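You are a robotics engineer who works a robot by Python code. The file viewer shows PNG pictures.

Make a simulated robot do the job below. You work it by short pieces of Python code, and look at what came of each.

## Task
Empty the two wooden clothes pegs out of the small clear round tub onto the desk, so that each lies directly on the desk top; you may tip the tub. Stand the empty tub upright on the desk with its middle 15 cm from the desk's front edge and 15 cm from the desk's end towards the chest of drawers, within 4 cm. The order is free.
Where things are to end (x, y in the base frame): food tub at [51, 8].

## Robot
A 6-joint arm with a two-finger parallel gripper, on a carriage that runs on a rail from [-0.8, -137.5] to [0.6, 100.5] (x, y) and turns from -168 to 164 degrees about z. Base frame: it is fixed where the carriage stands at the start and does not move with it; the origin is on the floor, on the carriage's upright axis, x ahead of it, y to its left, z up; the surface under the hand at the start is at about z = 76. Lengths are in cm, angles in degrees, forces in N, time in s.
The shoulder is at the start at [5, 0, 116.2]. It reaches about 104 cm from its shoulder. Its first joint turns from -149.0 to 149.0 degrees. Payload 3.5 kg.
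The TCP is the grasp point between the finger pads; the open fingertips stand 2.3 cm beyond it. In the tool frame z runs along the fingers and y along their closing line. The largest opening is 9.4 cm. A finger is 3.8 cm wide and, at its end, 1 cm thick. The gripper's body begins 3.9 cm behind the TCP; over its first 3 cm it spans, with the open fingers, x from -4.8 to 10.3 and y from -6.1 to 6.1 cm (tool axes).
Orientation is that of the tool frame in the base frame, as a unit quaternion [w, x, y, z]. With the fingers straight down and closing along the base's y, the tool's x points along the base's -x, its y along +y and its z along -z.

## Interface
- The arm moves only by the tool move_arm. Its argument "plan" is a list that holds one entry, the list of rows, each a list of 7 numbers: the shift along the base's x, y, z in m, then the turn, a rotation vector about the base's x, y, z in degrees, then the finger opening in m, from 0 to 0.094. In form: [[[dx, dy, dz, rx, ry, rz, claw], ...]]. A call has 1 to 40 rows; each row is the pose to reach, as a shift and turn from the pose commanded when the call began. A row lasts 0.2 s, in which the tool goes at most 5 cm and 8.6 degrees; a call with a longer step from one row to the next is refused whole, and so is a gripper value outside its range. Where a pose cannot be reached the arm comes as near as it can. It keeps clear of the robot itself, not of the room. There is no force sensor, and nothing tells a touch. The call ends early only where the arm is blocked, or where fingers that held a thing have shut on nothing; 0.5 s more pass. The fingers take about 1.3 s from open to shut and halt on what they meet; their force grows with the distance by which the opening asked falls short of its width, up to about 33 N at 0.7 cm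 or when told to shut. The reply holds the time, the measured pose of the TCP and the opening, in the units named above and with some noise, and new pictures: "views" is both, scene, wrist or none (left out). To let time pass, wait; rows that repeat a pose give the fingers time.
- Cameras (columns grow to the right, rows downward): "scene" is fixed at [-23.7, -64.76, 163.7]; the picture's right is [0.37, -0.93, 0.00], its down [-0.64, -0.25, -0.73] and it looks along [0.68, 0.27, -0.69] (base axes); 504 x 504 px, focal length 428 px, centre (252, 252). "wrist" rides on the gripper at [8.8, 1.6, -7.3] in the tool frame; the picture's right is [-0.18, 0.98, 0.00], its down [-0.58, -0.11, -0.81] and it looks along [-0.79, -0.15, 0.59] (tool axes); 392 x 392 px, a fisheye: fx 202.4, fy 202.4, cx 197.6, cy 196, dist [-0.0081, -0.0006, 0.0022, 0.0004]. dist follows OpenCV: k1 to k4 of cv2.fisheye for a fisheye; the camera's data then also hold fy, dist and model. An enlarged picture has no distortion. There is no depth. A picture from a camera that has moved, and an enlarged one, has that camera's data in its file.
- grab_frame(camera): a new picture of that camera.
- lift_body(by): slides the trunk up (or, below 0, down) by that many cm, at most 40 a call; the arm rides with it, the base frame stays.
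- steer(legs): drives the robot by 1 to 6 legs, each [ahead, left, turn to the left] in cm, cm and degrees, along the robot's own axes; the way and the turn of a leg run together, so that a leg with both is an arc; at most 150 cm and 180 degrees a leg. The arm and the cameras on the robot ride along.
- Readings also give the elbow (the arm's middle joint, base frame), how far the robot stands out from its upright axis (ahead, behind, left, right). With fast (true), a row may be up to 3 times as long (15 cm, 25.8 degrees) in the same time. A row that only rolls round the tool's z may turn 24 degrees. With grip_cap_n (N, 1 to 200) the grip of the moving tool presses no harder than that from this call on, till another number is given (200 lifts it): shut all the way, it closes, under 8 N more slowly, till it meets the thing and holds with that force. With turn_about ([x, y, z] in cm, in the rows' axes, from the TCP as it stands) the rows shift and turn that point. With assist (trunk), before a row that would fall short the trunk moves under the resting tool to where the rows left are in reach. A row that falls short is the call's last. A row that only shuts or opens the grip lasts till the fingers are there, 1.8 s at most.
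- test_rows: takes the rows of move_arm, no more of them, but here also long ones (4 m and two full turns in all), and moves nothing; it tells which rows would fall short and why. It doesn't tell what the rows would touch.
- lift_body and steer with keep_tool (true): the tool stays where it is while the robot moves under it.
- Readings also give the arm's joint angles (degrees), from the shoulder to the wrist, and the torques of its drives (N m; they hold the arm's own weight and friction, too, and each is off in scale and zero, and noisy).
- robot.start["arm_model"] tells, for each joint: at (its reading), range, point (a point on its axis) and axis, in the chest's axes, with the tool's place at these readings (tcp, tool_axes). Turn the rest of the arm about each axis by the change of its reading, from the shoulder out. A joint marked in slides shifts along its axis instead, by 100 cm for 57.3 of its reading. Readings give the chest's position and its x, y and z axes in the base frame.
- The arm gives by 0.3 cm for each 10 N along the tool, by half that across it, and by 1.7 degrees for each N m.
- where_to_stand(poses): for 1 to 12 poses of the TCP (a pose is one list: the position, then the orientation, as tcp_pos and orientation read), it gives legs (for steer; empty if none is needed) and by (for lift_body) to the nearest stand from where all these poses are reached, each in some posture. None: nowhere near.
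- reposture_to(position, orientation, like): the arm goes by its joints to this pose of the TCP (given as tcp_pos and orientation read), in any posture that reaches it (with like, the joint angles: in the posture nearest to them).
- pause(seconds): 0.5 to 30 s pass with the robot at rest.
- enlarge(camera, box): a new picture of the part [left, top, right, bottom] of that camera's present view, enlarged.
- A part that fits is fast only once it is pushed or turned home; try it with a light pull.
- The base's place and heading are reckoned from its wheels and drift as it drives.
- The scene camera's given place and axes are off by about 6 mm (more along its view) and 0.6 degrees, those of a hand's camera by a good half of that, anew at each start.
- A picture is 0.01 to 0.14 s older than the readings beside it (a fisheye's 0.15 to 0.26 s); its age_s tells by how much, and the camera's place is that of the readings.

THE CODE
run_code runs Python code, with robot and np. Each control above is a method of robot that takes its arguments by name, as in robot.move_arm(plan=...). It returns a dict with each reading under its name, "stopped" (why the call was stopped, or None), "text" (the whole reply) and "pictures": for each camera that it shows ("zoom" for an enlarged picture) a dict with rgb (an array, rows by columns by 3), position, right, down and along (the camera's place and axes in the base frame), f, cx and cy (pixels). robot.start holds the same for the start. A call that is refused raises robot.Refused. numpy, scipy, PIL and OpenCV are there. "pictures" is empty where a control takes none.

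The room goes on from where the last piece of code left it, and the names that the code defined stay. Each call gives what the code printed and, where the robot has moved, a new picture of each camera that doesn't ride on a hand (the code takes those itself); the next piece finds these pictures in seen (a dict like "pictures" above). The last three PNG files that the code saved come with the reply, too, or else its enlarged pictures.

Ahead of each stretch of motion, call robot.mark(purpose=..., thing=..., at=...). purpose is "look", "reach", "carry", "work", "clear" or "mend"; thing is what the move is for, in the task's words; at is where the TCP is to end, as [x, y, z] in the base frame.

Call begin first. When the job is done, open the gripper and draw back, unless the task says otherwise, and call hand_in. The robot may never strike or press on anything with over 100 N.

Request:
begin()

```text
The code runs in /workdir/runs/start0.
time: 0.0
tcp_pos: [54.27, 3.04, 98.94]
orientation: [0.0, 0.001, 1.0, 0.0]
width: 9.42
joint angles: [-3.5, 0.0, 2.7, 2.7, 0.0, -90.0, 3.6]
joint torques: [-0.07, 0.0, -0.17, -0.23, -0.02, -0.02, 0.02]
elbow: [44.6, 2.49, 116.27]
trunk travel left (down, up): [-68.7, 28.3]
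robot x, y, heading: [0.08, -0.26, 0.0]
stands out: [59.0, 21.9, 121.6, 158.6]
chest position: [0.04, -0.06, 116.12]
chest axes: [[1.0, 0.0, 0.0], [0.0, 1.0, 0.0], [0.0, 0.0, 1.0]]
at 0 s; pictures: scene
```

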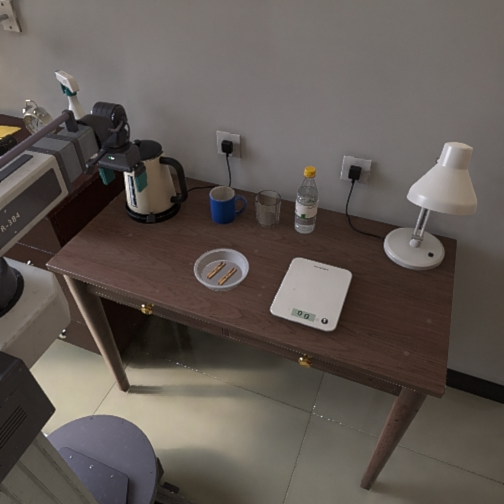

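```python
from PIL import Image
print({k:v for k,v in robot.start.items() if k!='pictures'})
for k,v in robot.start['pictures'].items():
    print(k,{a:b for a,b in v.items() if a!='rgb'})
z=robot.enlarge(camera='scene',box=[180,228,264,312])
zt=z['pictures']['zoom']
print({a:b for a,b in zt.items() if a!='rgb'}, zt['rgb'].shape)
Image.fromarray(zt['rgb']).save('z1.png')
w=robot.grab_frame(camera='wrist')
w0=w['pictures']['wrist']
print({a:b for a,b in w0.items() if a!='rgb'})
Image.fromarray(w0['rgb']).resize((784,784),Image.LANCZOS).save('w.png')
z=robot.enlarge(camera='scene',box=[30,110,280,360])
z2=z['pictures']['zoom']
Image.fromarray(z2['rgb']).save('z2.png')
```

```text
{'stopped': None, 'text': 'time: 0.0\ntcp_pos: [54.27, 3.04, 98.94]\norientation: [0.0, 0.001, 1.0, 0.0]\nwidth: 9.42\njoint angles: [-3.5, 0.0, 2.7, 2.7, 0.0, -90.0, 3.6]\njoint torques: [-0.07, 0.0, -0.17, -0.23, -0.02, -0.02, 0.02]\nelbow: [44.6, 2.49, 116.27]\ntrunk travel left (down, up): [-68.7, 28.3]\nrobot x, y, heading: [0.08, -0.26, 0.0]\nstands out: [59.0, 21.9, 121.6, 158.6]\nchest position: [0.04, -0.06, 116.12]\nchest axes: [[1.0, 0.0, 0.0], [0.0, 1.0, 0.0], [0.0, 0.0, 1.0]]', 'time': 0.0, 'tcp_pos': [54.27, 3.04, 98.94], 'orientation': [0.0, 0.001, 1.0, 0.0], 'width': 9.42, 'joint angles': [-3.5, 0.0, 2.7, 2.7, 0.0, -90.0, 3.6], 'joint torques': [-0.07, 0.0, -0.17, -0.23, -0.02, -0.02, 0.02], 'elbow': [44.6, 2.49, 116.27], 'trunk travel left (down, up)': [-68.7, 28.3], 'robot x, y, heading': [0.08, -0.26, 0.0], 'stands out': [59.0, 21.9, 121.6, 158.6], 'chest position': [0.04, -0.06, 116.12], 'chest axes': [[1.0, 0.0, 0.0], [0.0, 1.0, 0.0], [0.0, 0.0, 1.0]], 'arm_model': {'at': [-3.55, 0.0, 2.66, 2.66, -0.02, -89.97, 3.56], 'range': [[-147.0, 147.0], [0.0, 0.0], [0.0, 14.0], [0.0,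 14.0], [-164.0, 164.0], [-115.0, 115.0], [-172.0, 172.0]], 'point': [[5.0, 0.0, -11.0], [5.0, 0.0, 0.0], [37.58, 2.02, 0.0], [44.21, 2.43, 0.0], [44.21, 2.43, 0.0], [54.19, 3.05, 0.0], [54.19, 3.05, -6.5]], 'axis': [[0.0, 0.0, -1.0], [0.0, 0.0, 0.0], [0.9981, 0.0619, 0.0], [0.9981, 0.0619, 0.0], [0.9981, 0.0619, 0.0], [0.0619, -0.9981, 0.0004], [0.0005, -0.0003, -1.0]], 'slides': [False, False, True, True, False, False, False], 'tcp': [54.2, 3.04, -17.2], 'tool_axes': [[-1.0, 0.0002, -0.0005], [0.0002, 1.0, -0.0003], [0.0005, -0.0003, -1.0]]}}
scene {'position': array([-23.7 , -64.76, 163.7 ]), 'right': array([ 0.3707, -0.9288,  0.    ]), 'down': array([-0.6372, -0.2543, -0.7275]), 'along': array([ 0.6757,  0.2697, -0.6861]), 'f': 428.2, 'cx': 252.0, 'cy': 252.0, 'age_s': 0.046}
wrist {'position': array([ 45.41,   4.66, 106.21]), 'right': array([ 1.849e-01,  9.828e-01, -6.000e-04]), 'down': array([ 0.5811, -0.1089,  0.8065]), 'along': array([ 0.7926, -0.1495, -0.5912]), 'f': 202.4, 'cx': 197.6, 'cy': 196.0, 'fy': 202.4, 'dist': array([-0.0081, -0.0006,  0.0022,  0.0004]), 'model': 'fisheye', 'age_s': 0.199}
{'position': array([-23.7 , -64.76, 163.7 ]), 'right': array([ 0.3707, -0.9288,  0.    ]), 'down': array([-0.6372, -0.2543, -0.7275]), 'along': array([ 0.6757,  0.2697, -0.6861]), 'f': 2568.9, 'cx': 432.0, 'cy': 144.0, 'age_s': 0.046} (504, 504, 3)
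{'position': array([ 45.41,   4.66, 106.21]), 'right': array([ 1.849e-01,  9.828e-01, -6.000e-04]), 'down': array([ 0.5811, -0.1089,  0.8065]), 'along': array([ 0.7926, -0.1495, -0.5912]), 'f': 202.4, 'cx': 197.6, 'cy': 196.0, 'fy': 202.4, 'dist': array([-0.0081, -0.0006,  0.0022,  0.0004]), 'model': 'fisheye', 'age_s': 0.199}
at 0 s; pictures: z1.png, w.png, z2.png
```

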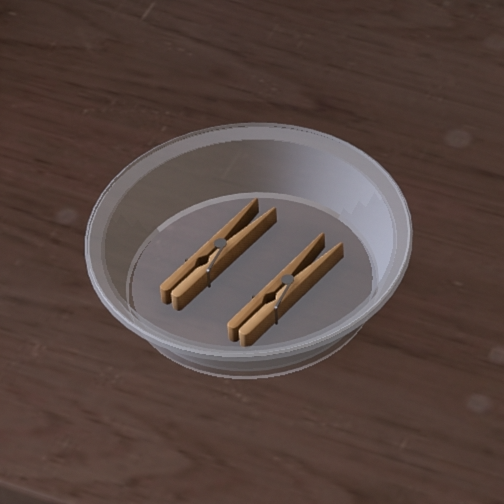

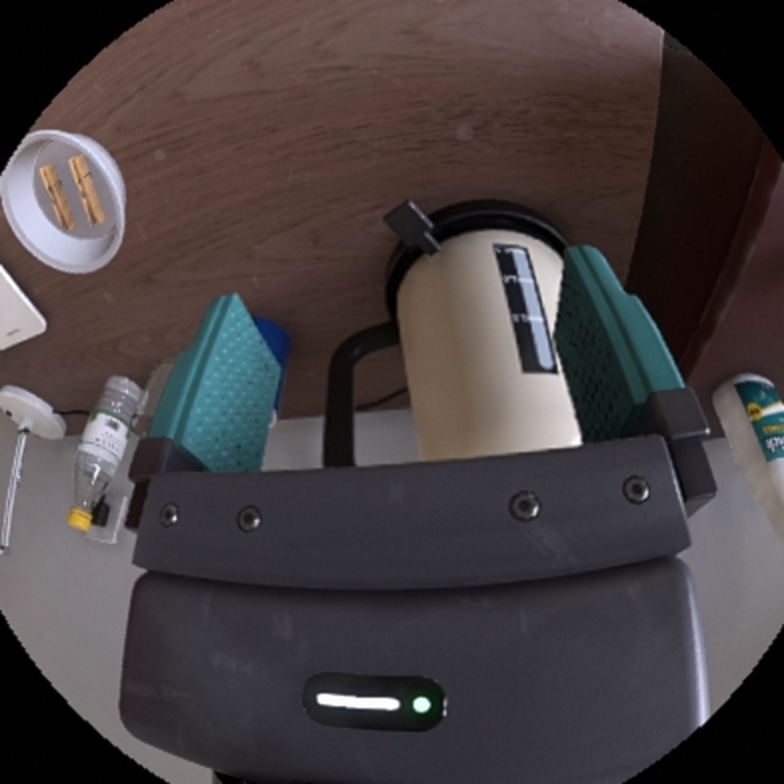

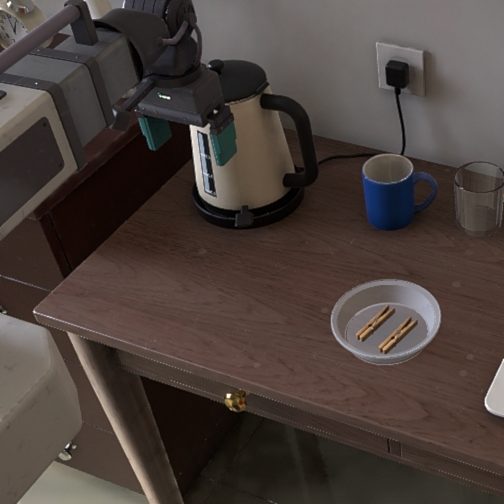

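```python
import cv2
def ray(p,u,v):
    if p.get('model')=='fisheye':
        K=np.array([[p['f'],0,p['cx']],[0,p['fy'],p['cy']],[0,0,1.]])
        x,y=cv2.fisheye.undistortPoints(np.array([[[u,v]]],float),K,np.array(p['dist']))[0,0]
    else:
        x,y=(u-p['cx'])/p['f'],(v-p['cy'])/p['f']
    d=np.array(p['along'])+x*np.array(p['right'])+y*np.array(p['down'])
    return np.array(p['position'],float),d/np.linalg.norm(d)
def onz(p,u,v,z):
    o,d=ray(p,u,v); return o+d*(z-o[2])/d[2]
def proj(p,P):
    P=np.atleast_2d(P)-p['position']
    c=np.stack([P@p['right'],P@p['down'],P@p['along']],1)
    if p.get('model')=='fisheye':
        r=np.hypot(c[:,0],c[:,1]); th=np.arctan2(r,c[:,2]); k=p['dist']
        td=th*(1+k[0]*th**2+k[1]*th**4+k[2]*th**6+k[3]*th**8)
        return np.stack([p['cx']+p['f']*td*c[:,0]/r,p['cy']+p['fy']*td*c[:,1]/r],1)
    return np.stack([p['cx']+p['f']*c[:,0]/c[:,2],p['cy']+p['f']*c[:,1]/c[:,2]],1)
def tri(obs):
    A=np.zeros((3,3));b=np.zeros(3)
    rs=[ray(*o) for o in obs]
    for o,d in rs:
        M=np.eye(3)-np.outer(d,d);A+=M;b+=M@o
    X=np.linalg.solve(A,b)
    return X,[np.linalg.norm(np.cross(X-o,d)) for o,d in rs]
np.set_printoptions(precision=2,suppress=True)
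s0=robot.start['pictures']['scene']
print('corner FL',onz(z2,34,313,76), 'FR',onz(s0,444,392,76),'BR',onz(s0,457,238,76),'left edge',onz(z2,190,160,76))
print('kettle base front',onz(z2,245,229,76),onz(z2,192,200,76),onz(z2,304,200,76))
print('mug',onz(z2,390,229,76))
print('scale',[onz(s0,*q,77.5) for q in [(270,311),(294,257),(352,270),(334,332)]])
for zz in (79,80,81):
    print(zz,[onz(zt,*q,zz) for q in [(85,243),(412,238),(255,123),(245,358)]])
print('bottom',[onz(zt,*q,76) for q in [(128,275),(376,280),(255,193),(245,378)]])
print(tri([(zt,220,243),(w0,84/2,187/2)]),tri([(zt,288,280),(w0,55/2,196/2)]))
zw=robot.enlarge(camera='wrist',box=[0,55,90,145])['pictures']['zoom']
print({a:b for a,b in zw.items() if a!='rgb'})
Image.fromarray(zw['rgb']).save('zw.png')
Image.fromarray(zt['rgb']).resize((1008,1008),Image.LANCZOS).save('z1.png')
```

```text
corner FL [35.51 22.73 76.  ] FR [ 36.44 -86.58  76.  ] BR [ 92.03 -86.83  76.  ] left edge [75.9  23.61 76.  ]
kettle base front [63.06  4.62 76.  ] [66.33 16.76 76.  ] [73.2  -0.47 76.  ]
mug [ 71.63 -16.83  76.  ]
scale [array([ 42.46, -43.32,  77.5 ]), array([ 63.74, -42.96,  77.5 ]), array([ 64.76, -59.7 ,  77.5 ]), array([ 42.12, -60.11,  77.5 ])]
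79 [array([ 47.59, -19.05,  79.  ]), array([ 53.49, -32.96,  79.  ]), array([ 57.91, -22.95,  79.  ]), array([ 43.86, -28.9 ,  79.  ])]
80 [array([ 46.75, -19.59,  80.  ]), array([ 52.58, -33.33,  80.  ]), array([ 56.95, -23.44,  80.  ]), array([ 43.07, -29.32,  80.  ])]
81 [array([ 45.91, -20.13,  81.  ]), array([ 51.66, -33.71,  81.  ]), array([ 55.99, -23.93,  81.  ]), array([ 42.27, -29.75,  81.  ])]
bottom [array([ 48.98, -20.3 ,  76.  ]), array([ 53.02, -31.3 ,  76.  ]), array([ 56.24, -23.56,  76.  ]), array([ 45.15, -28.14,  76.  ])]
(array([ 50.03, -24.1 ,  77.71]), [np.float64(0.8274080899424364), np.float64(0.8274080899424316)]) (array([ 49.12, -28.03,  77.67]), [np.float64(0.7728573816647825), np.float64(0.7728573816648016)])
{'position': array([ 45.41,   4.66, 106.21]), 'right': array([ 0.18,  0.98, -0.  ]), 'down': array([ 0.58, -0.11,  0.81]), 'along': array([ 0.79, -0.15, -0.59]), 'f': 211.0, 'cx': 452.3, 'cy': 452.3, 'age_s': 0.199}
at 0 s; pictures: zw.png, z1.png
```

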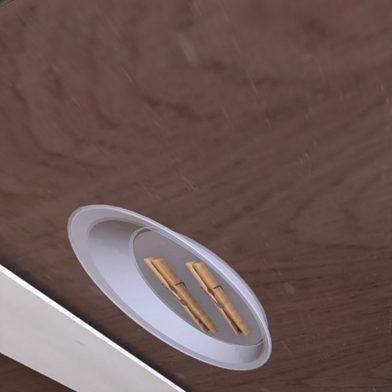

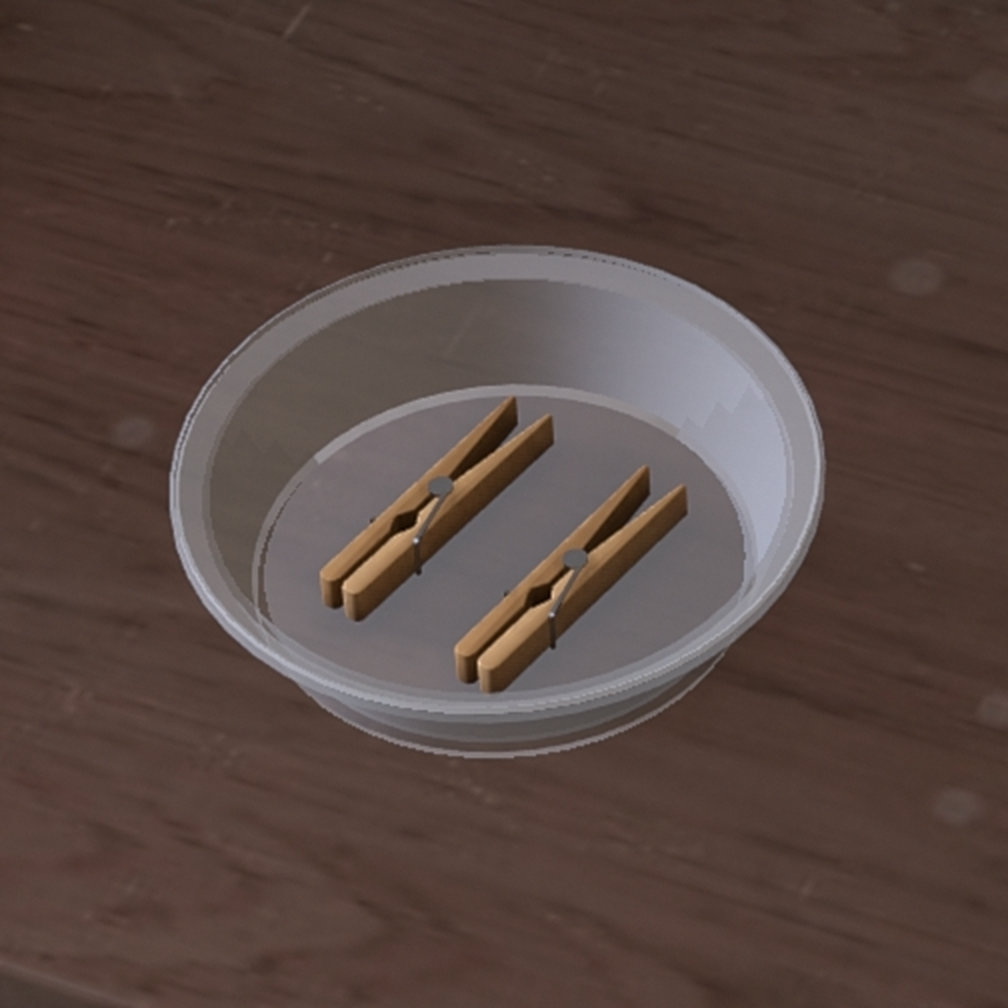

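```python
from scipy.optimize import least_squares
from scipy.spatial.transform import Rotation as Rot
pts={'outer':[(170,490),(825,470),(510,245),(490,714),(250,340),(740,320),(240,640),(760,610)],
'inner':[(205,490),(792,470),(510,279),(300,342),(720,345)],
'floor':[(510,385),(314,457),(690,432),(253,580),(757,560)],
'foot':[(490,758),(300,688),(720,660),(400,745),(600,740)]}
def circ(c,r,z,n=720):
    t=np.linspace(0,2*np.pi,n);return np.stack([c[0]+r*np.cos(t),c[1]+r*np.sin(t),np.full(n,z)],1)
def dist(p,C,uv):
    q=proj(p,C);out=[]
    for u in uv:
        d=np.linalg.norm(q-u,axis=1);i=min(d.argmin(),len(q)-2);t=q[i+1]-q[i];t/=np.linalg.norm(t);e=u-q[i];out.append(t[0]*e[1]-t[1]*e[0])
    return out
def res(x):
    r=[]
    for k,(rr,zz) in {'outer':(x[2],x[3]),'inner':(x[4],x[5]),'floor':(x[6],x[7]),'foot':(x[8],76)}.items():
        r+=dist(zt,circ(x[:2],rr,zz),np.array(pts[k])/2)
    return r
f=least_squares(res,[50,-26,7.5,80,6.7,80,5.8,76.5,5.7]);print(f.x,np.round(f.fun,1))
a=robot.enlarge(camera='scene',box=[190,250,232,292])['pictures']['zoom']
Image.fromarray(a['rgb']).resize((1008,1008),Image.LANCZOS).save('a.png')
b=robot.enlarge(camera='scene',box=[0,100,200,300])['pictures']['zoom']
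Image.fromarray((255*(b['rgb']/255.)**0.6).astype('uint8')).resize((1008,1008),Image.LANCZOS).save('b.png')
Image.fromarray((255*(w0['rgb']/255.)**0.6).astype('uint8')).resize((1176,1176),Image.LANCZOS).save('c.png')
print('switch',tri([(z2,244,218),(w0,408/2,218/2)]))
print('desk end from wrist',onz(w0,663/2,35/2,76),onz(w0,627/2,278/2,76))
```

```text
[ 50.56 -26.04   7.54  79.32   6.77  79.02   5.91  76.34   5.86] [-0.  -0.1  1.9 -0.5 -0.6 -1.5  1.7 -0.6  0.   0.1  0.3  0.1 -0.5 -0.4
 -1.2  1.8 -0.6  0.3  0.1  0.1 -0.1  0.1 -0.2]
switch (array([60.2 ,  2.65, 80.47]), [np.float64(0.5350163449424998), np.float64(0.53501634494251)])
desk end from wrist [46.72 24.03 76.  ] [70.98 23.82 76.  ]
at 0 s; pictures: a.png, b.png, c.png
```

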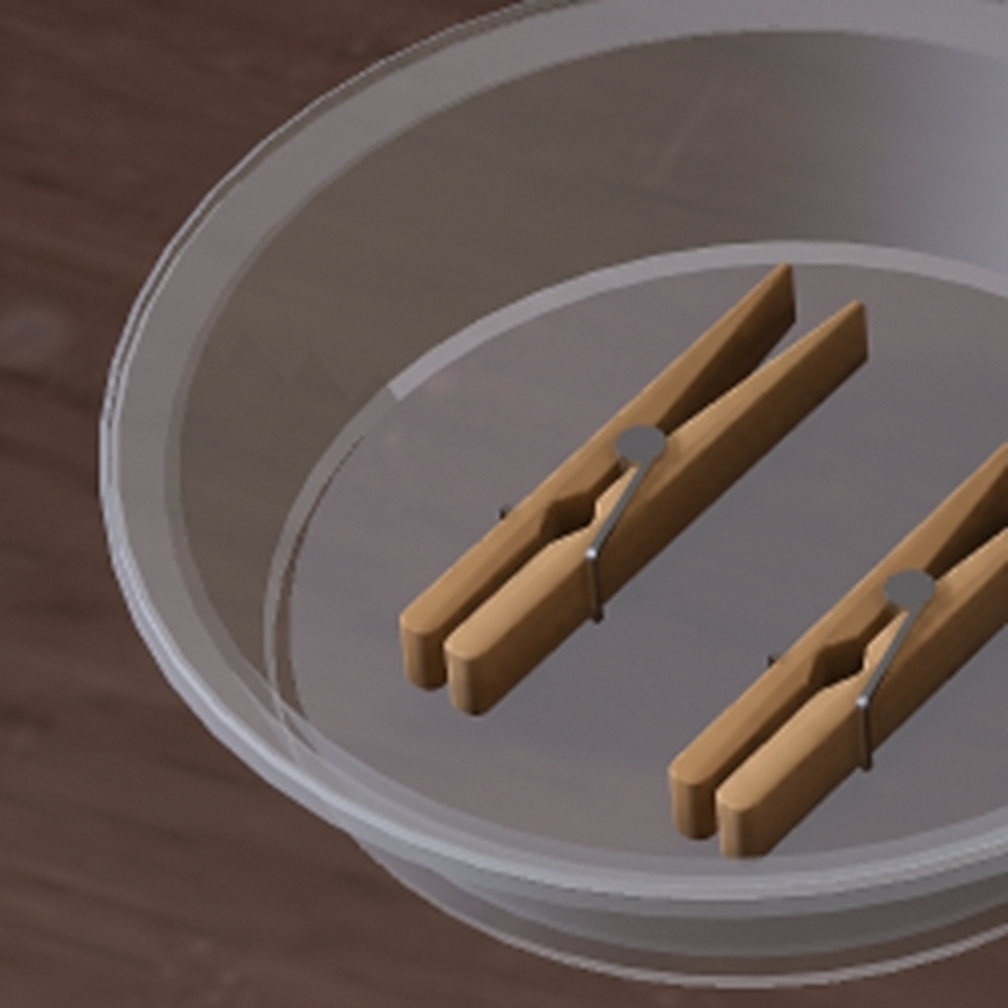

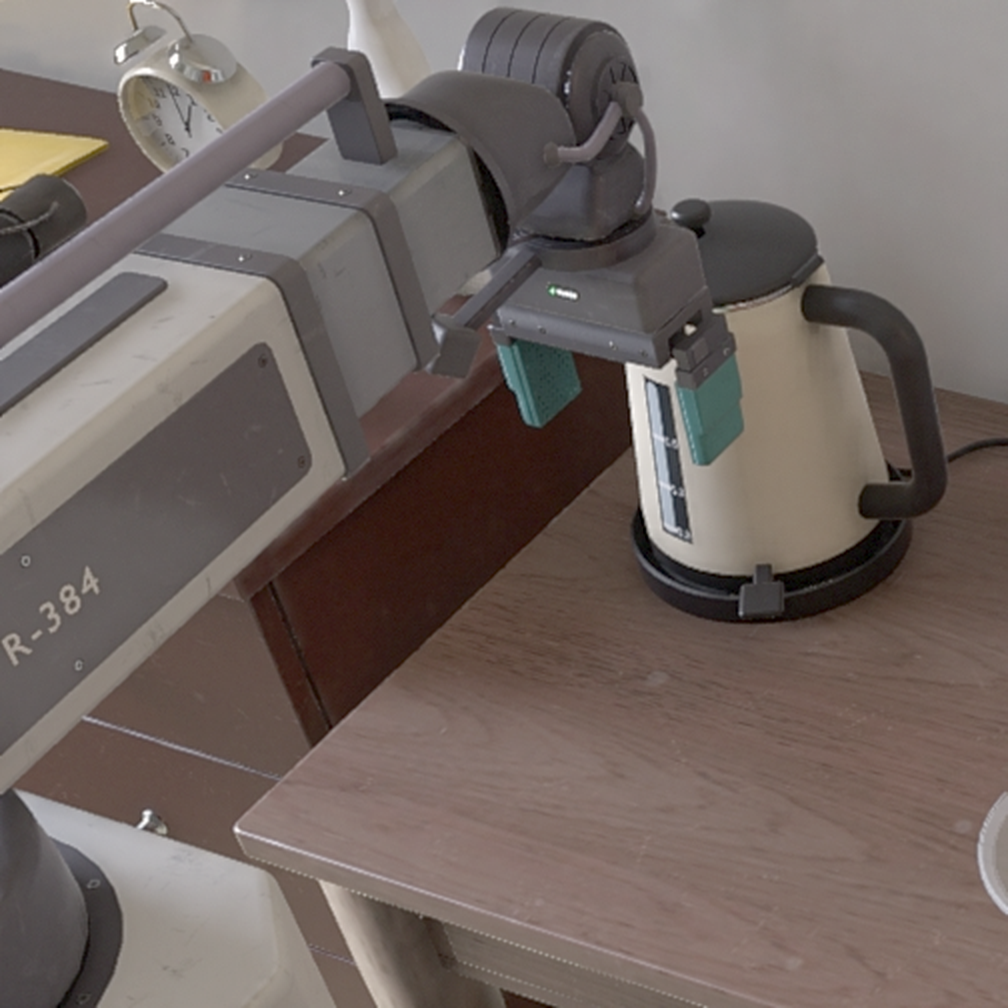

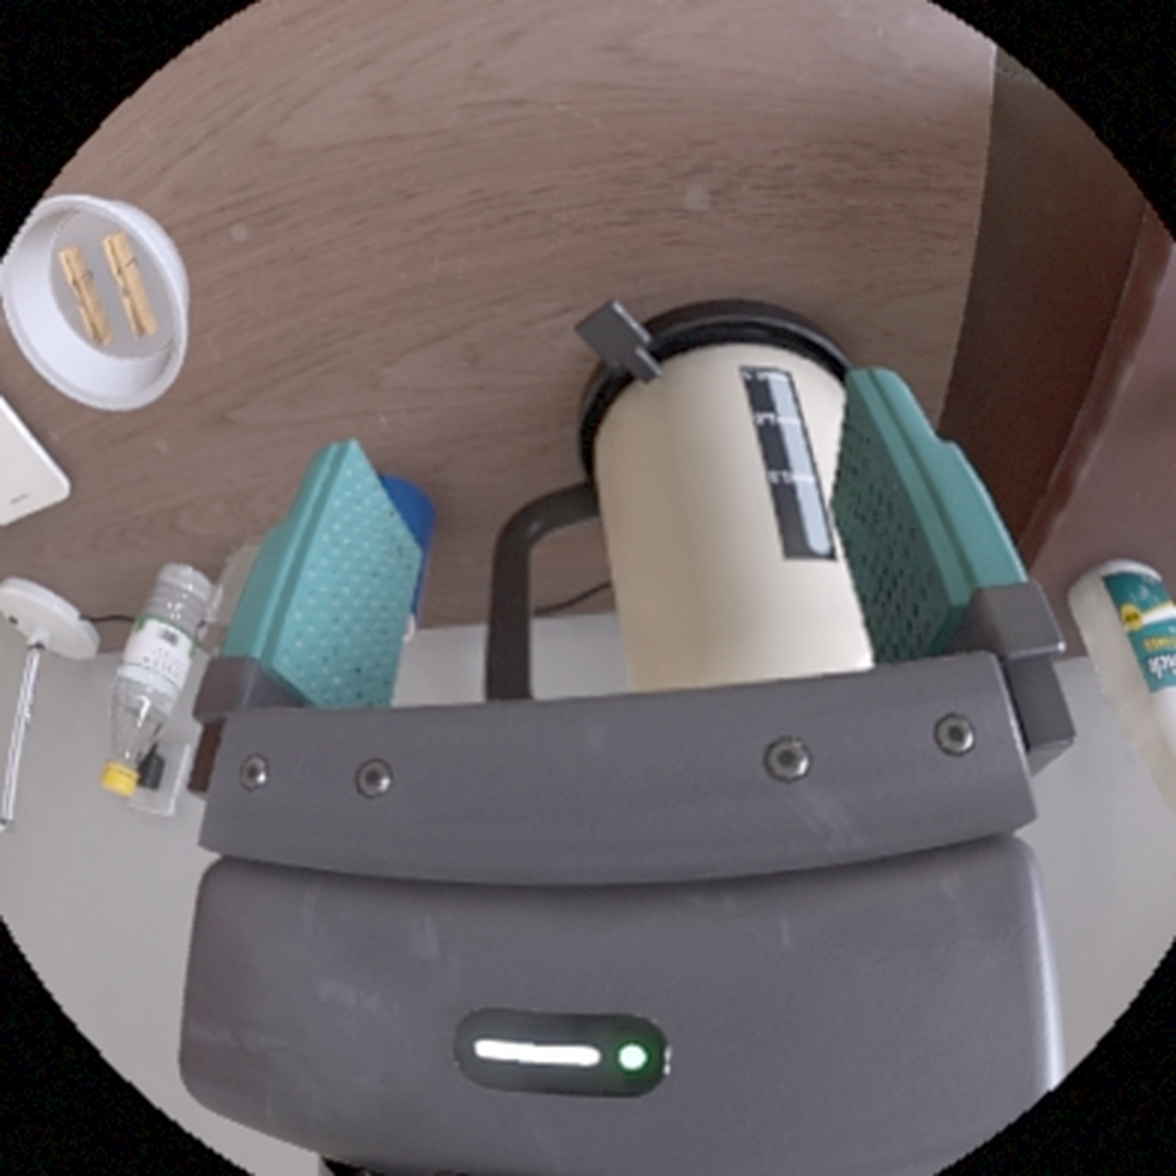

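```python
print('pegs',[onz(zt,u/2,v/2,77.2) for u,v in [(338,586),(533,405),(473,658),(666,475)]])
# chest top edge: line along x at (y,z)
def planeyz(p,u,v):
    o,d=ray(p,u,v);n=np.array([d[2],-d[1]]);return n,n@o[1:]
n1,c1=planeyz(b,235/2,578/2);n2,c2=planeyz(w0,1120/3,380/3)
yz=np.linalg.solve([n1,n2],[c1,c2]);print('chest edge',yz,onz(b,235/2,578/2,yz[1]))
R0=Rot.from_quat([0,1,0,0])
cmd={'p':np.array([54.25,3.03,98.93]),'R':R0,'w':9.4}
def rows_of(poses):
    return [[*((p-cmd['p'])/100).tolist(),*(R*cmd['R'].inv()).as_rotvec(degrees=True).tolist(),float(w)/100] for p,R,w in poses]
def Rx(a): return Rot.from_euler('x',a,degrees=True)
def Rz(a): return Rot.from_euler('z',a,degrees=True)
Rg=Rx(-24)*R0
poses=[(np.array([50.5,-16,86]),Rg,3),(np.array([50.5,-19,79.4]),Rg,3),(np.array([50.5,-21,88]),Rx(45)*Rg,3),(np.array([50.5,-24,92]),Rx(90)*Rg,3),(np.array([50.5,-24,91]),Rx(125)*Rg,3),(np.array([49.5,0,88]),Rx(30)*Rg,3),(np.array([50.5,15,79.4]),Rg,3)]
print(robot.test_rows(plan=[rows_of(poses)])['text'])
```

```text
pegs [array([ 47.66, -23.19,  77.2 ]), array([ 54.75, -24.91,  77.2 ]), array([ 46.77, -27.04,  77.2 ]), array([ 53.77, -28.8 ,  77.2 ])]
chest edge [64.92 54.18] [73.63 64.92 54.18]
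would fall short: row 1, 2, 3, 4, 5, 6, 7 (row 1: the arm can't take that pose from this posture; short by 23.1 cm and 24.0 degrees; no clear posture reaches the last pose from here; with assist the robot looks for a place from which the rows are in reach)
at 0 s; pictures: scene
```

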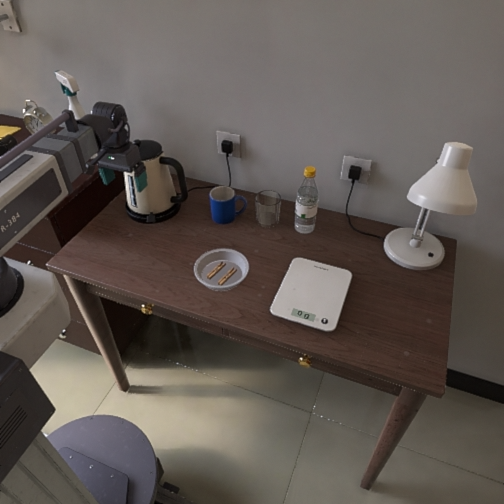

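```python
for r in [[0,0,-0.01,0,0,0],[0,0,-0.03,0,0,0],[0,0,-0.06,0,0,0],[0,0,-0.12,0,0,0],[0,0,-0.2,0,0,0],[0,0,0.1,0,0,0],[0,-0.2,0,0,0,0],[-0.05,0,0,0,0,0],[0,0,0,-24,0,0],[0,0,0,90,0,0],[0,0,0,0,0,30]]:
    print(r,robot.test_rows(plan=[[r+[0.094]]])['text'])
def q(R):
    x,y,z,w=R.as_quat();return [float(w),float(x),float(y),float(z)]
for p,R,w in poses:
    print(p,robot.where_to_stand(poses=[[*map(float,p),*q(R)]])['text'])
print(robot.where_to_stand(poses=[[*map(float,p),*q(R)] for p,R,w in poses])['text'])
```

```text
[0, 0, -0.01, 0, 0, 0] would fall short: row 1 (row 1: the arm can't take that pose from this posture; short by 1.0 cm and 0.0 degrees; no clear posture reaches the last pose from here; with assist the robot looks for a place from which the rows are in reach)
[0, 0, -0.03, 0, 0, 0] would fall short: row 1 (row 1: the arm can't take that pose from this posture; short by 2.9 cm and 0.0 degrees; no clear posture reaches the last pose from here; with assist the robot looks for a place from which the rows are in reach)
[0, 0, -0.06, 0, 0, 0] would fall short: row 1 (row 1: the arm can't take that pose from this posture; short by 5.9 cm and 0.0 degrees; no clear posture reaches the last pose from here; with assist the robot looks for a place from which the rows are in reach)
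[0, 0, -0.12, 0, 0, 0] would fall short: row 1 (row 1: the arm can't take that pose from this posture; short by 11.9 cm and 0.0 degrees; no clear posture reaches the last pose from here; with assist the robot looks for a place from which the rows are in reach)
[0, 0, -0.2, 0, 0, 0] would fall short: row 1 (row 1: the arm can't take that pose from this posture; short by 19.9 cm and 0.0 degrees; the last pose is in reach with the trunk moved by -20.0 cm; with assist the robot looks for a place from which the rows are in reach)
[0, 0, 0.1, 0, 0, 0] would fall short: row 1 (row 1: the arm can't take that pose from this posture; short by 10.1 cm and 0.0 degrees; the last pose is in reach with the trunk moved by 10.0 cm; with assist the robot looks for a place from which the rows are in reach)
[0, -0.2, 0, 0, 0, 0] every row is in reach
[-0.05, 0, 0, 0, 0, 0] every row is in reach
[0, 0, 0, -24, 0, 0] would fall short: row 1 (row 1: the arm can't take that pose from this posture; short by 0.1 cm and 16.0 degrees; no clear posture reaches the last pose from here; it does with the tool turned by [30.0, 0.0, 0.0] degrees about the base axes; with assist the robot looks for a place from which the rows are in reach)
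[0, 0, 0, 90, 0, 0] would fall short: row 1 (row 1: the arm can't take that pose from this posture; short by 0.1 cm and 82.0 degrees; no clear posture reaches the last pose from here; with assist the robot looks for a place from which the rows are in reach)
[0, 0, 0, 0, 0, 30] every row is in reach
[ 50.5 -16.   86. ] legs: None
by: None
[ 50.5 -19.   79.4] legs: None
by: None
[ 50.5 -21.   88. ] legs: None
by: None
[ 50.5 -24.   92. ] legs: None
by: None
[ 50.5 -24.   91. ] legs: None
by: None
[49.5  0.  88. ] legs: None
by: None
[50.5 15.  79.4] legs: None
by: None
legs: None
by: None
at 0 s; pictures: scene
```

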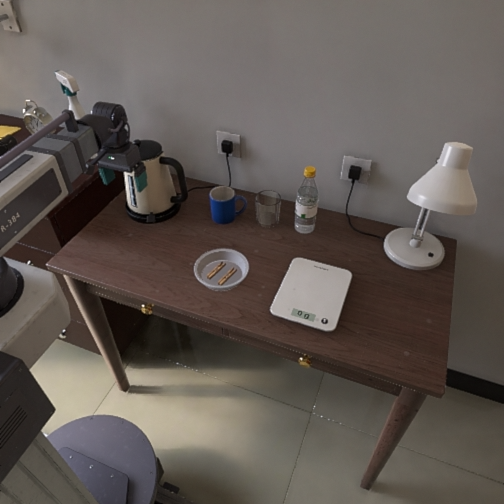

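```python
def onx(p,u,v,x):
    o,d=ray(p,u,v); return o+d*(x-o[0])/d[0]
for xx in (90,94):
    P=onx(b,0,35,xx);print(P,onx(b,160,68,xx),'corner',onz(b,235/2,578/2,P[2]),onz(w0,1120/3,380/3,P[2]))
L=17.2
def tcp_of(W,R): return np.array(W,float)+L*R.apply([0,0,1])
def W_of(p,R): return np.array(p,float)-L*R.apply([0,0,1])
def Rh(phi,a): return Rz(phi-90)*Rx(a)*R0
def ease(s): return s*s*(3-2*s)
Wz=116.13
phi=76;e=np.array([np.cos(np.radians(phi)),np.sin(np.radians(phi)),0])
C=np.array([50.6,-26.0,79.4])
Wg=W_of(C+7.6*e,Rh(phi,-24));print(Wg)
W0=W_of(cmd['p'],R0);W1=np.array([Wg[0],Wg[1],W0[2]])
path=[]
for s in ease(np.arange(1,9)/8):
    R=Rh(90+(phi-90)*s,-24*s);path.append((tcp_of(W0+(W1-W0)*s,R),R,9.4+(3.2-9.4)*s))
print(robot.test_rows(plan=[rows_of(path)])['text'])
p2=list(path)
for s in np.arange(1,17)/16:
    R=Rh(phi,-24+125*s);p2.append((tcp_of(W1+(np.array([48,-36,W1[2]])-W1)*s,R),R,3))
for s in np.arange(1,17)/16:
    R=Rh(phi+15*s,101-125*s);p2.append((tcp_of(np.array([48+2*s,-36+58*s,W1[2]]),R),R,3))
print(robot.test_rows(plan=[rows_of(p2)])['text'])
```

```text
[90.   89.29 86.29] [90.   57.78 86.6 ] corner [45.1  26.91 86.29] [60.13 27.74 86.29]
[94.   94.71 83.56] [94.   62.09 83.88] corner [47.52 30.13 83.56] [62.15 30.89 83.56]
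[ 54.13 -11.84  95.11]
every row is in reach
would fall short: row 19, 20, 21, 22, 23, 24, 25, 26, 27, 33, 34 (row 19: the arm would meet the robot's body; short by 1.0 cm and 4.0 degrees; another posture of the arm reaches the last pose; with assist the robot looks for a place from which the rows are in reach)
at 0 s; pictures: scene
```

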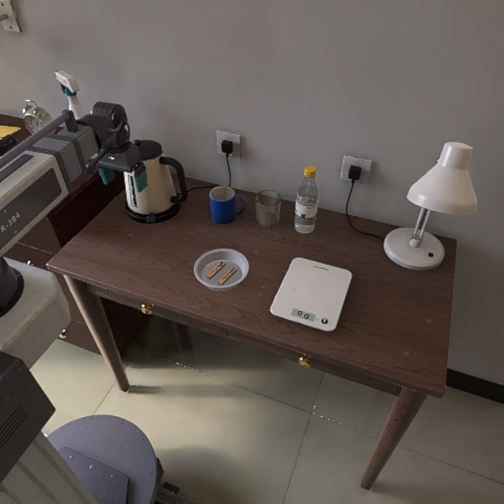

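```python
def go(poses,**k):
    r=robot.move_arm(plan=[rows_of(poses)],**k)
    cmd['p'],cmd['R'],cmd['w']=poses[-1]
    print(r['text']);print('wanted',cmd['p'],np.round(q(cmd['R']),3))
    return r
def lift(by):
    r=robot.lift_body(by=float(by));print(r['text']);cmd['p']=cmd['p']+[0,0,by];print('wanted',cmd['p']);return r
def save(p,n,k=2,g=1.):
    im=Image.fromarray((255*(p['rgb']/255.)**g).astype('uint8'));im.resize((im.width*k,im.height*k),Image.LANCZOS).save(n)
robot.mark(purpose='reach',thing='small clear round tub',at=[52.3,-19.2,79.4])
r=go(path,views='both')
w1=robot.grab_frame(camera='wrist')['pictures']['wrist'];save(w1,'w.png',3)
```

```text
time: 2.2
tcp_pos: [52.22, -18.71, 100.48]
orientation: [-0.027, 0.119, 0.971, -0.207]
width: 3.2
joint angles: [13.5, 0.0, 3.0, 3.0, -24.0, -90.3, 0.5]
joint torques: [-0.56, -0.01, -0.21, -0.09, -0.51, -0.02, 0.03]
elbow: [44.45, -9.51, 115.96]
joints allow a turn about the tool's z of: [170.0, -170.0]
trunk travel left (down, up): [-68.7, 28.3]
robot x, y, heading: [0.08, -0.26, 0.0]
stands out: [58.8, 21.9, 121.6, 158.6]
chest position: [0.04, -0.06, 116.12]
chest axes: [[1.0, 0.0, 0.0], [0.0, 1.0, 0.0], [0.0, 0.0, 1.0]]
wanted [ 52.44 -18.63 100.42] [-0.03  0.12  0.97 -0.21]
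at 2 s; pictures: scene, w.png
```

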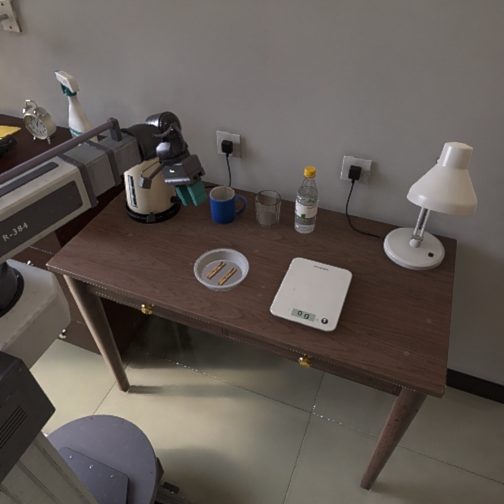

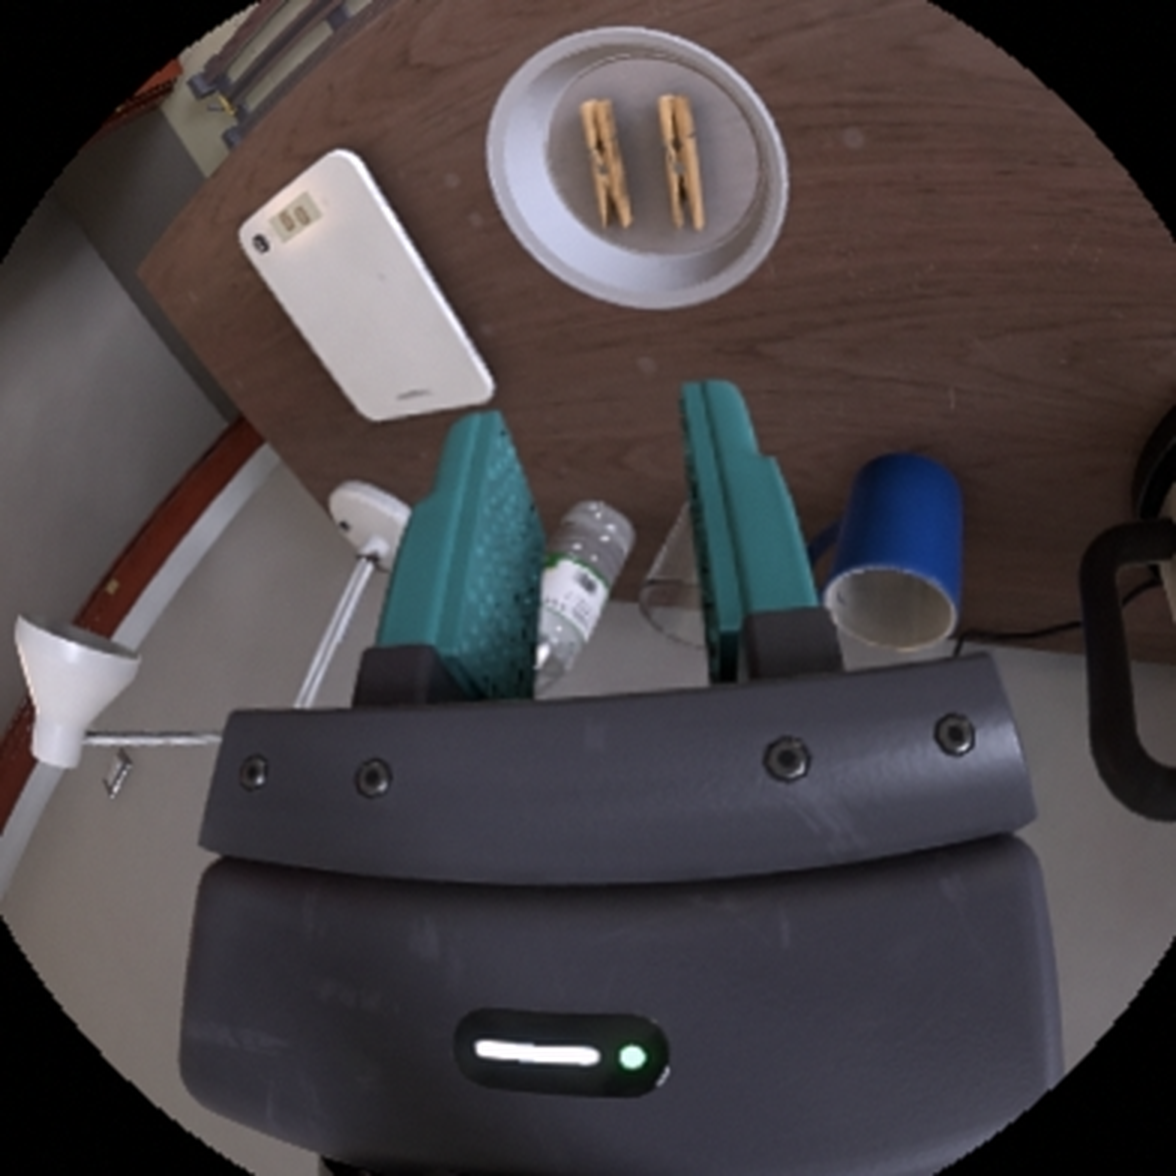

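```python
print('spring1',tri([(w1,673/3,157/3),(w0,131/3,289/3)]),tri([(w1,673/3,157/3),(zt,220.5,243)]))
print('spring2',tri([(w1,599/3,159/3),(w0,84/3,301/3)]),tri([(w1,599/3,159/3),(zt,287.5,279.5)]))
print('stain',tri([(w1,852/3,138/3),(w0,239/3,232/3)]),tri([(w1,852/3,138/3),(zt,65,215)]))
rim1=np.array([(487,160),(789,185),(625,26),(660,309),(530,262),(755,265),(530,62),(740,75)])/3
def fitc(P):
    A=np.c_[2*P[:,:2],np.ones(len(P))];s=np.linalg.lstsq(A,(P[:,:2]**2).sum(1),rcond=None)[0];return s[:2],np.sqrt(s[2]+s[:2]@s[:2])
rim0=np.array([(2,280),(75,195),(186,320),(125,410),(40,370)])/3
for zz in (79,79.5,80,80.5):
    print(zz,fitc(np.array([onz(w1,*u,zz) for u in rim1])),fitc(np.array([onz(w0,*u,zz) for u in rim0])))
Rm=Rot.from_quat(np.roll(r['orientation'],-1));pm=np.array(r['tcp_pos'])
print('tips',3*proj(w1,pm+Rm.apply([[1.9,-1.6,2.3],[1.9,1.6,2.3],[-1.9,-1.6,2.3],[1.9,2.6,2.3]])))
print('tips0',3*proj(w0,np.array([54.27,3.04,98.94])+R0.apply([[1.9,-4.7,2.3],[1.9,4.7,2.3],[-1.9,-4.7,2.3],[-1.9,4.7,2.3]])))
zw1=robot.enlarge(camera='wrist',box=[155,0,270,115])['pictures']['zoom'];save(zw1,'zw.png',3)
print({a:b for a,b in zw1.items() if a!='rgb'})
```

```text
spring1 (array([ 49.99, -24.17,  76.88]), [np.float64(0.11443044159131459), np.float64(0.11443044159129294)]) (array([ 50.16, -24.15,  78.  ]), [np.float64(0.5939113449480454), np.float64(0.5939113449480639)])
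spring2 (array([ 48.86, -27.7 ,  77.5 ]), [np.float64(0.09374569047490124), np.float64(0.09374569047490408)]) (array([ 49.21, -27.97,  77.89]), [np.float64(0.6290583929527288), np.float64(0.629058392952709)])
stain (array([ 50.45, -15.4 ,  76.62]), [np.float64(0.21093660921744703), np.float64(0.2109366092174402)]) (array([ 50.94, -15.66,  76.3 ]), [np.float64(0.2951202568598629), np.float64(0.2951202568598719)])
79 (array([ 49.92, -26.09]), np.float64(7.768073413720324)) (array([ 49.5 , -26.37]), np.float64(7.649163109532993))
79.5 (array([ 49.83, -25.84]), np.float64(7.626835715289032)) (array([ 49.42, -25.8 ]), np.float64(7.50860516926178))
80 (array([ 49.74, -25.58]), np.float64(7.485598016857936)) (array([ 49.35, -25.23]), np.float64(7.368047228991075))
80.5 (array([ 49.65, -25.33]), np.float64(7.344360318426735)) (array([ 49.27, -24.66]), np.float64(7.227489288720089))
tips [[488.8  407.31]
 [651.03 381.2 ]
 [536.98 531.89]
 [703.31 374.85]]
tips0 [[363.09 448.57]
 [816.16 380.7 ]
 [428.04 557.62]
 [804.47 512.1 ]]
{'position': array([ 45.07, -12.21, 106.5 ]), 'right': array([ 0.4 ,  0.83, -0.4 ]), 'down': array([0.62, 0.08, 0.78]), 'along': array([ 0.68, -0.56, -0.48]), 'f': 335.5, 'cx': 152.2, 'cy': 534.2, 'age_s': 0.207}
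at 2 s; pictures: zw.png
```

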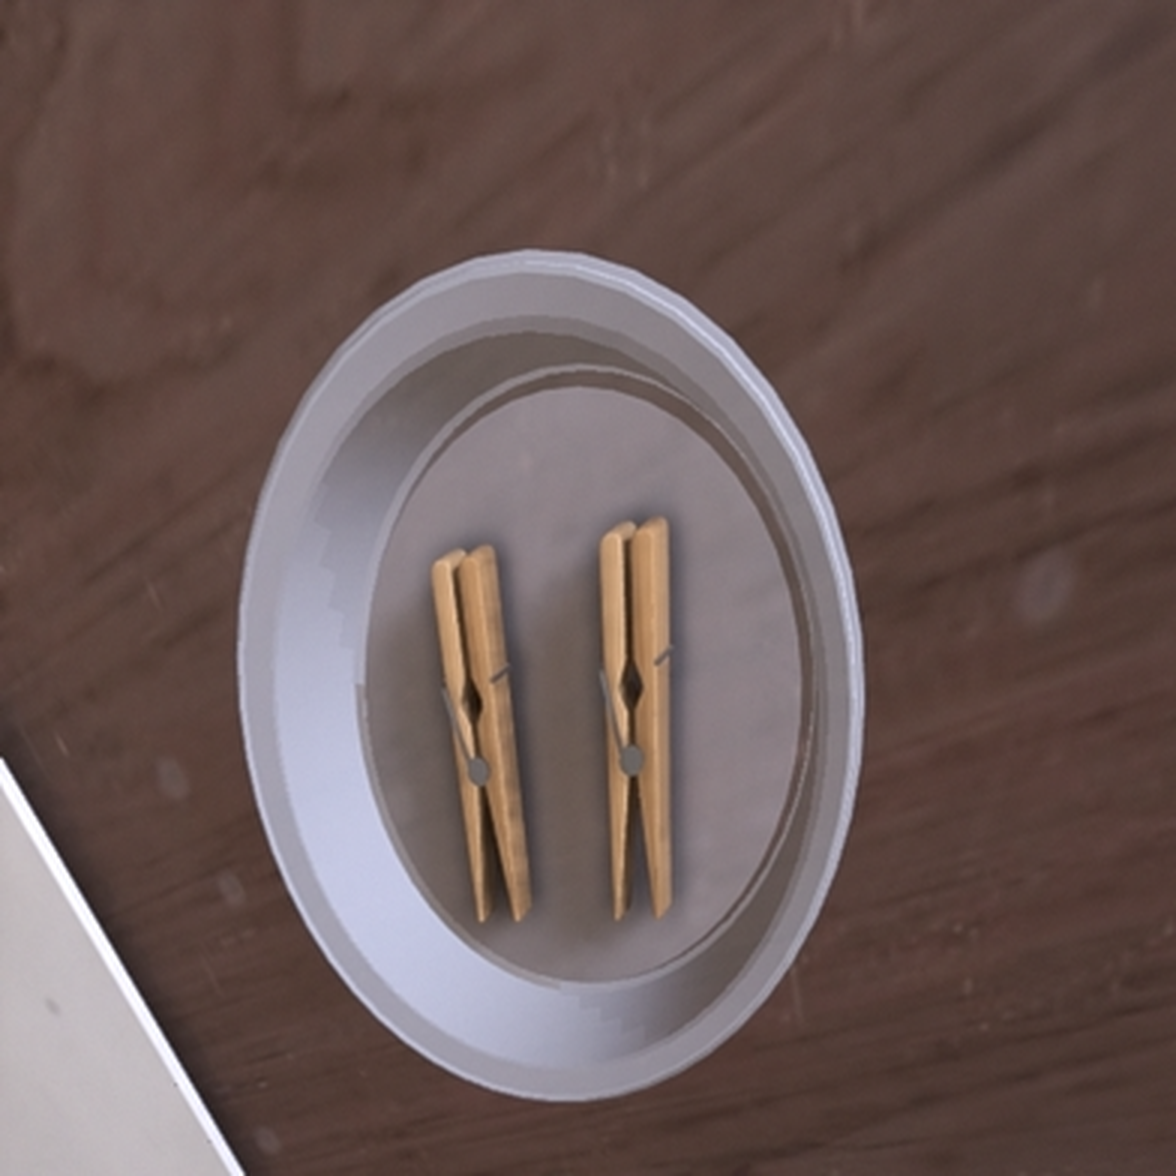

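```python
r=lift(-16.8)
w2=robot.grab_frame(camera='wrist')['pictures']['wrist'];save(w2,'w.png',3)
zs=robot.enlarge(camera='scene',box=[170,215,254,299])['pictures']['zoom'];save(zs,'zs.png',2)
```

```text
time: 4.7
tcp_pos: [52.29, -18.55, 83.7]
orientation: [-0.026, 0.119, 0.971, -0.207]
width: 3.2
joint angles: [13.5, 0.0, 3.0, 3.0, -24.0, -90.3, 0.5]
joint torques: [0.3, 0.02, 0.1, 0.17, -0.38, -0.01, -0.02]
elbow: [44.22, -9.68, 99.36]
trunk travel left (down, up): [-51.9, 45.1]
robot x, y, heading: [0.08, -0.26, 0.0]
stands out: [58.9, 21.8, 121.6, 158.6]
chest position: [-0.14, 0.05, 99.33]
chest axes: [[1.0, 0.0, 0.0], [0.0, 1.0, 0.0], [0.0, 0.0, 1.0]]
wanted [ 52.44 -18.63  83.62]
at 5 s; pictures: scene, w.png, zs.png
```

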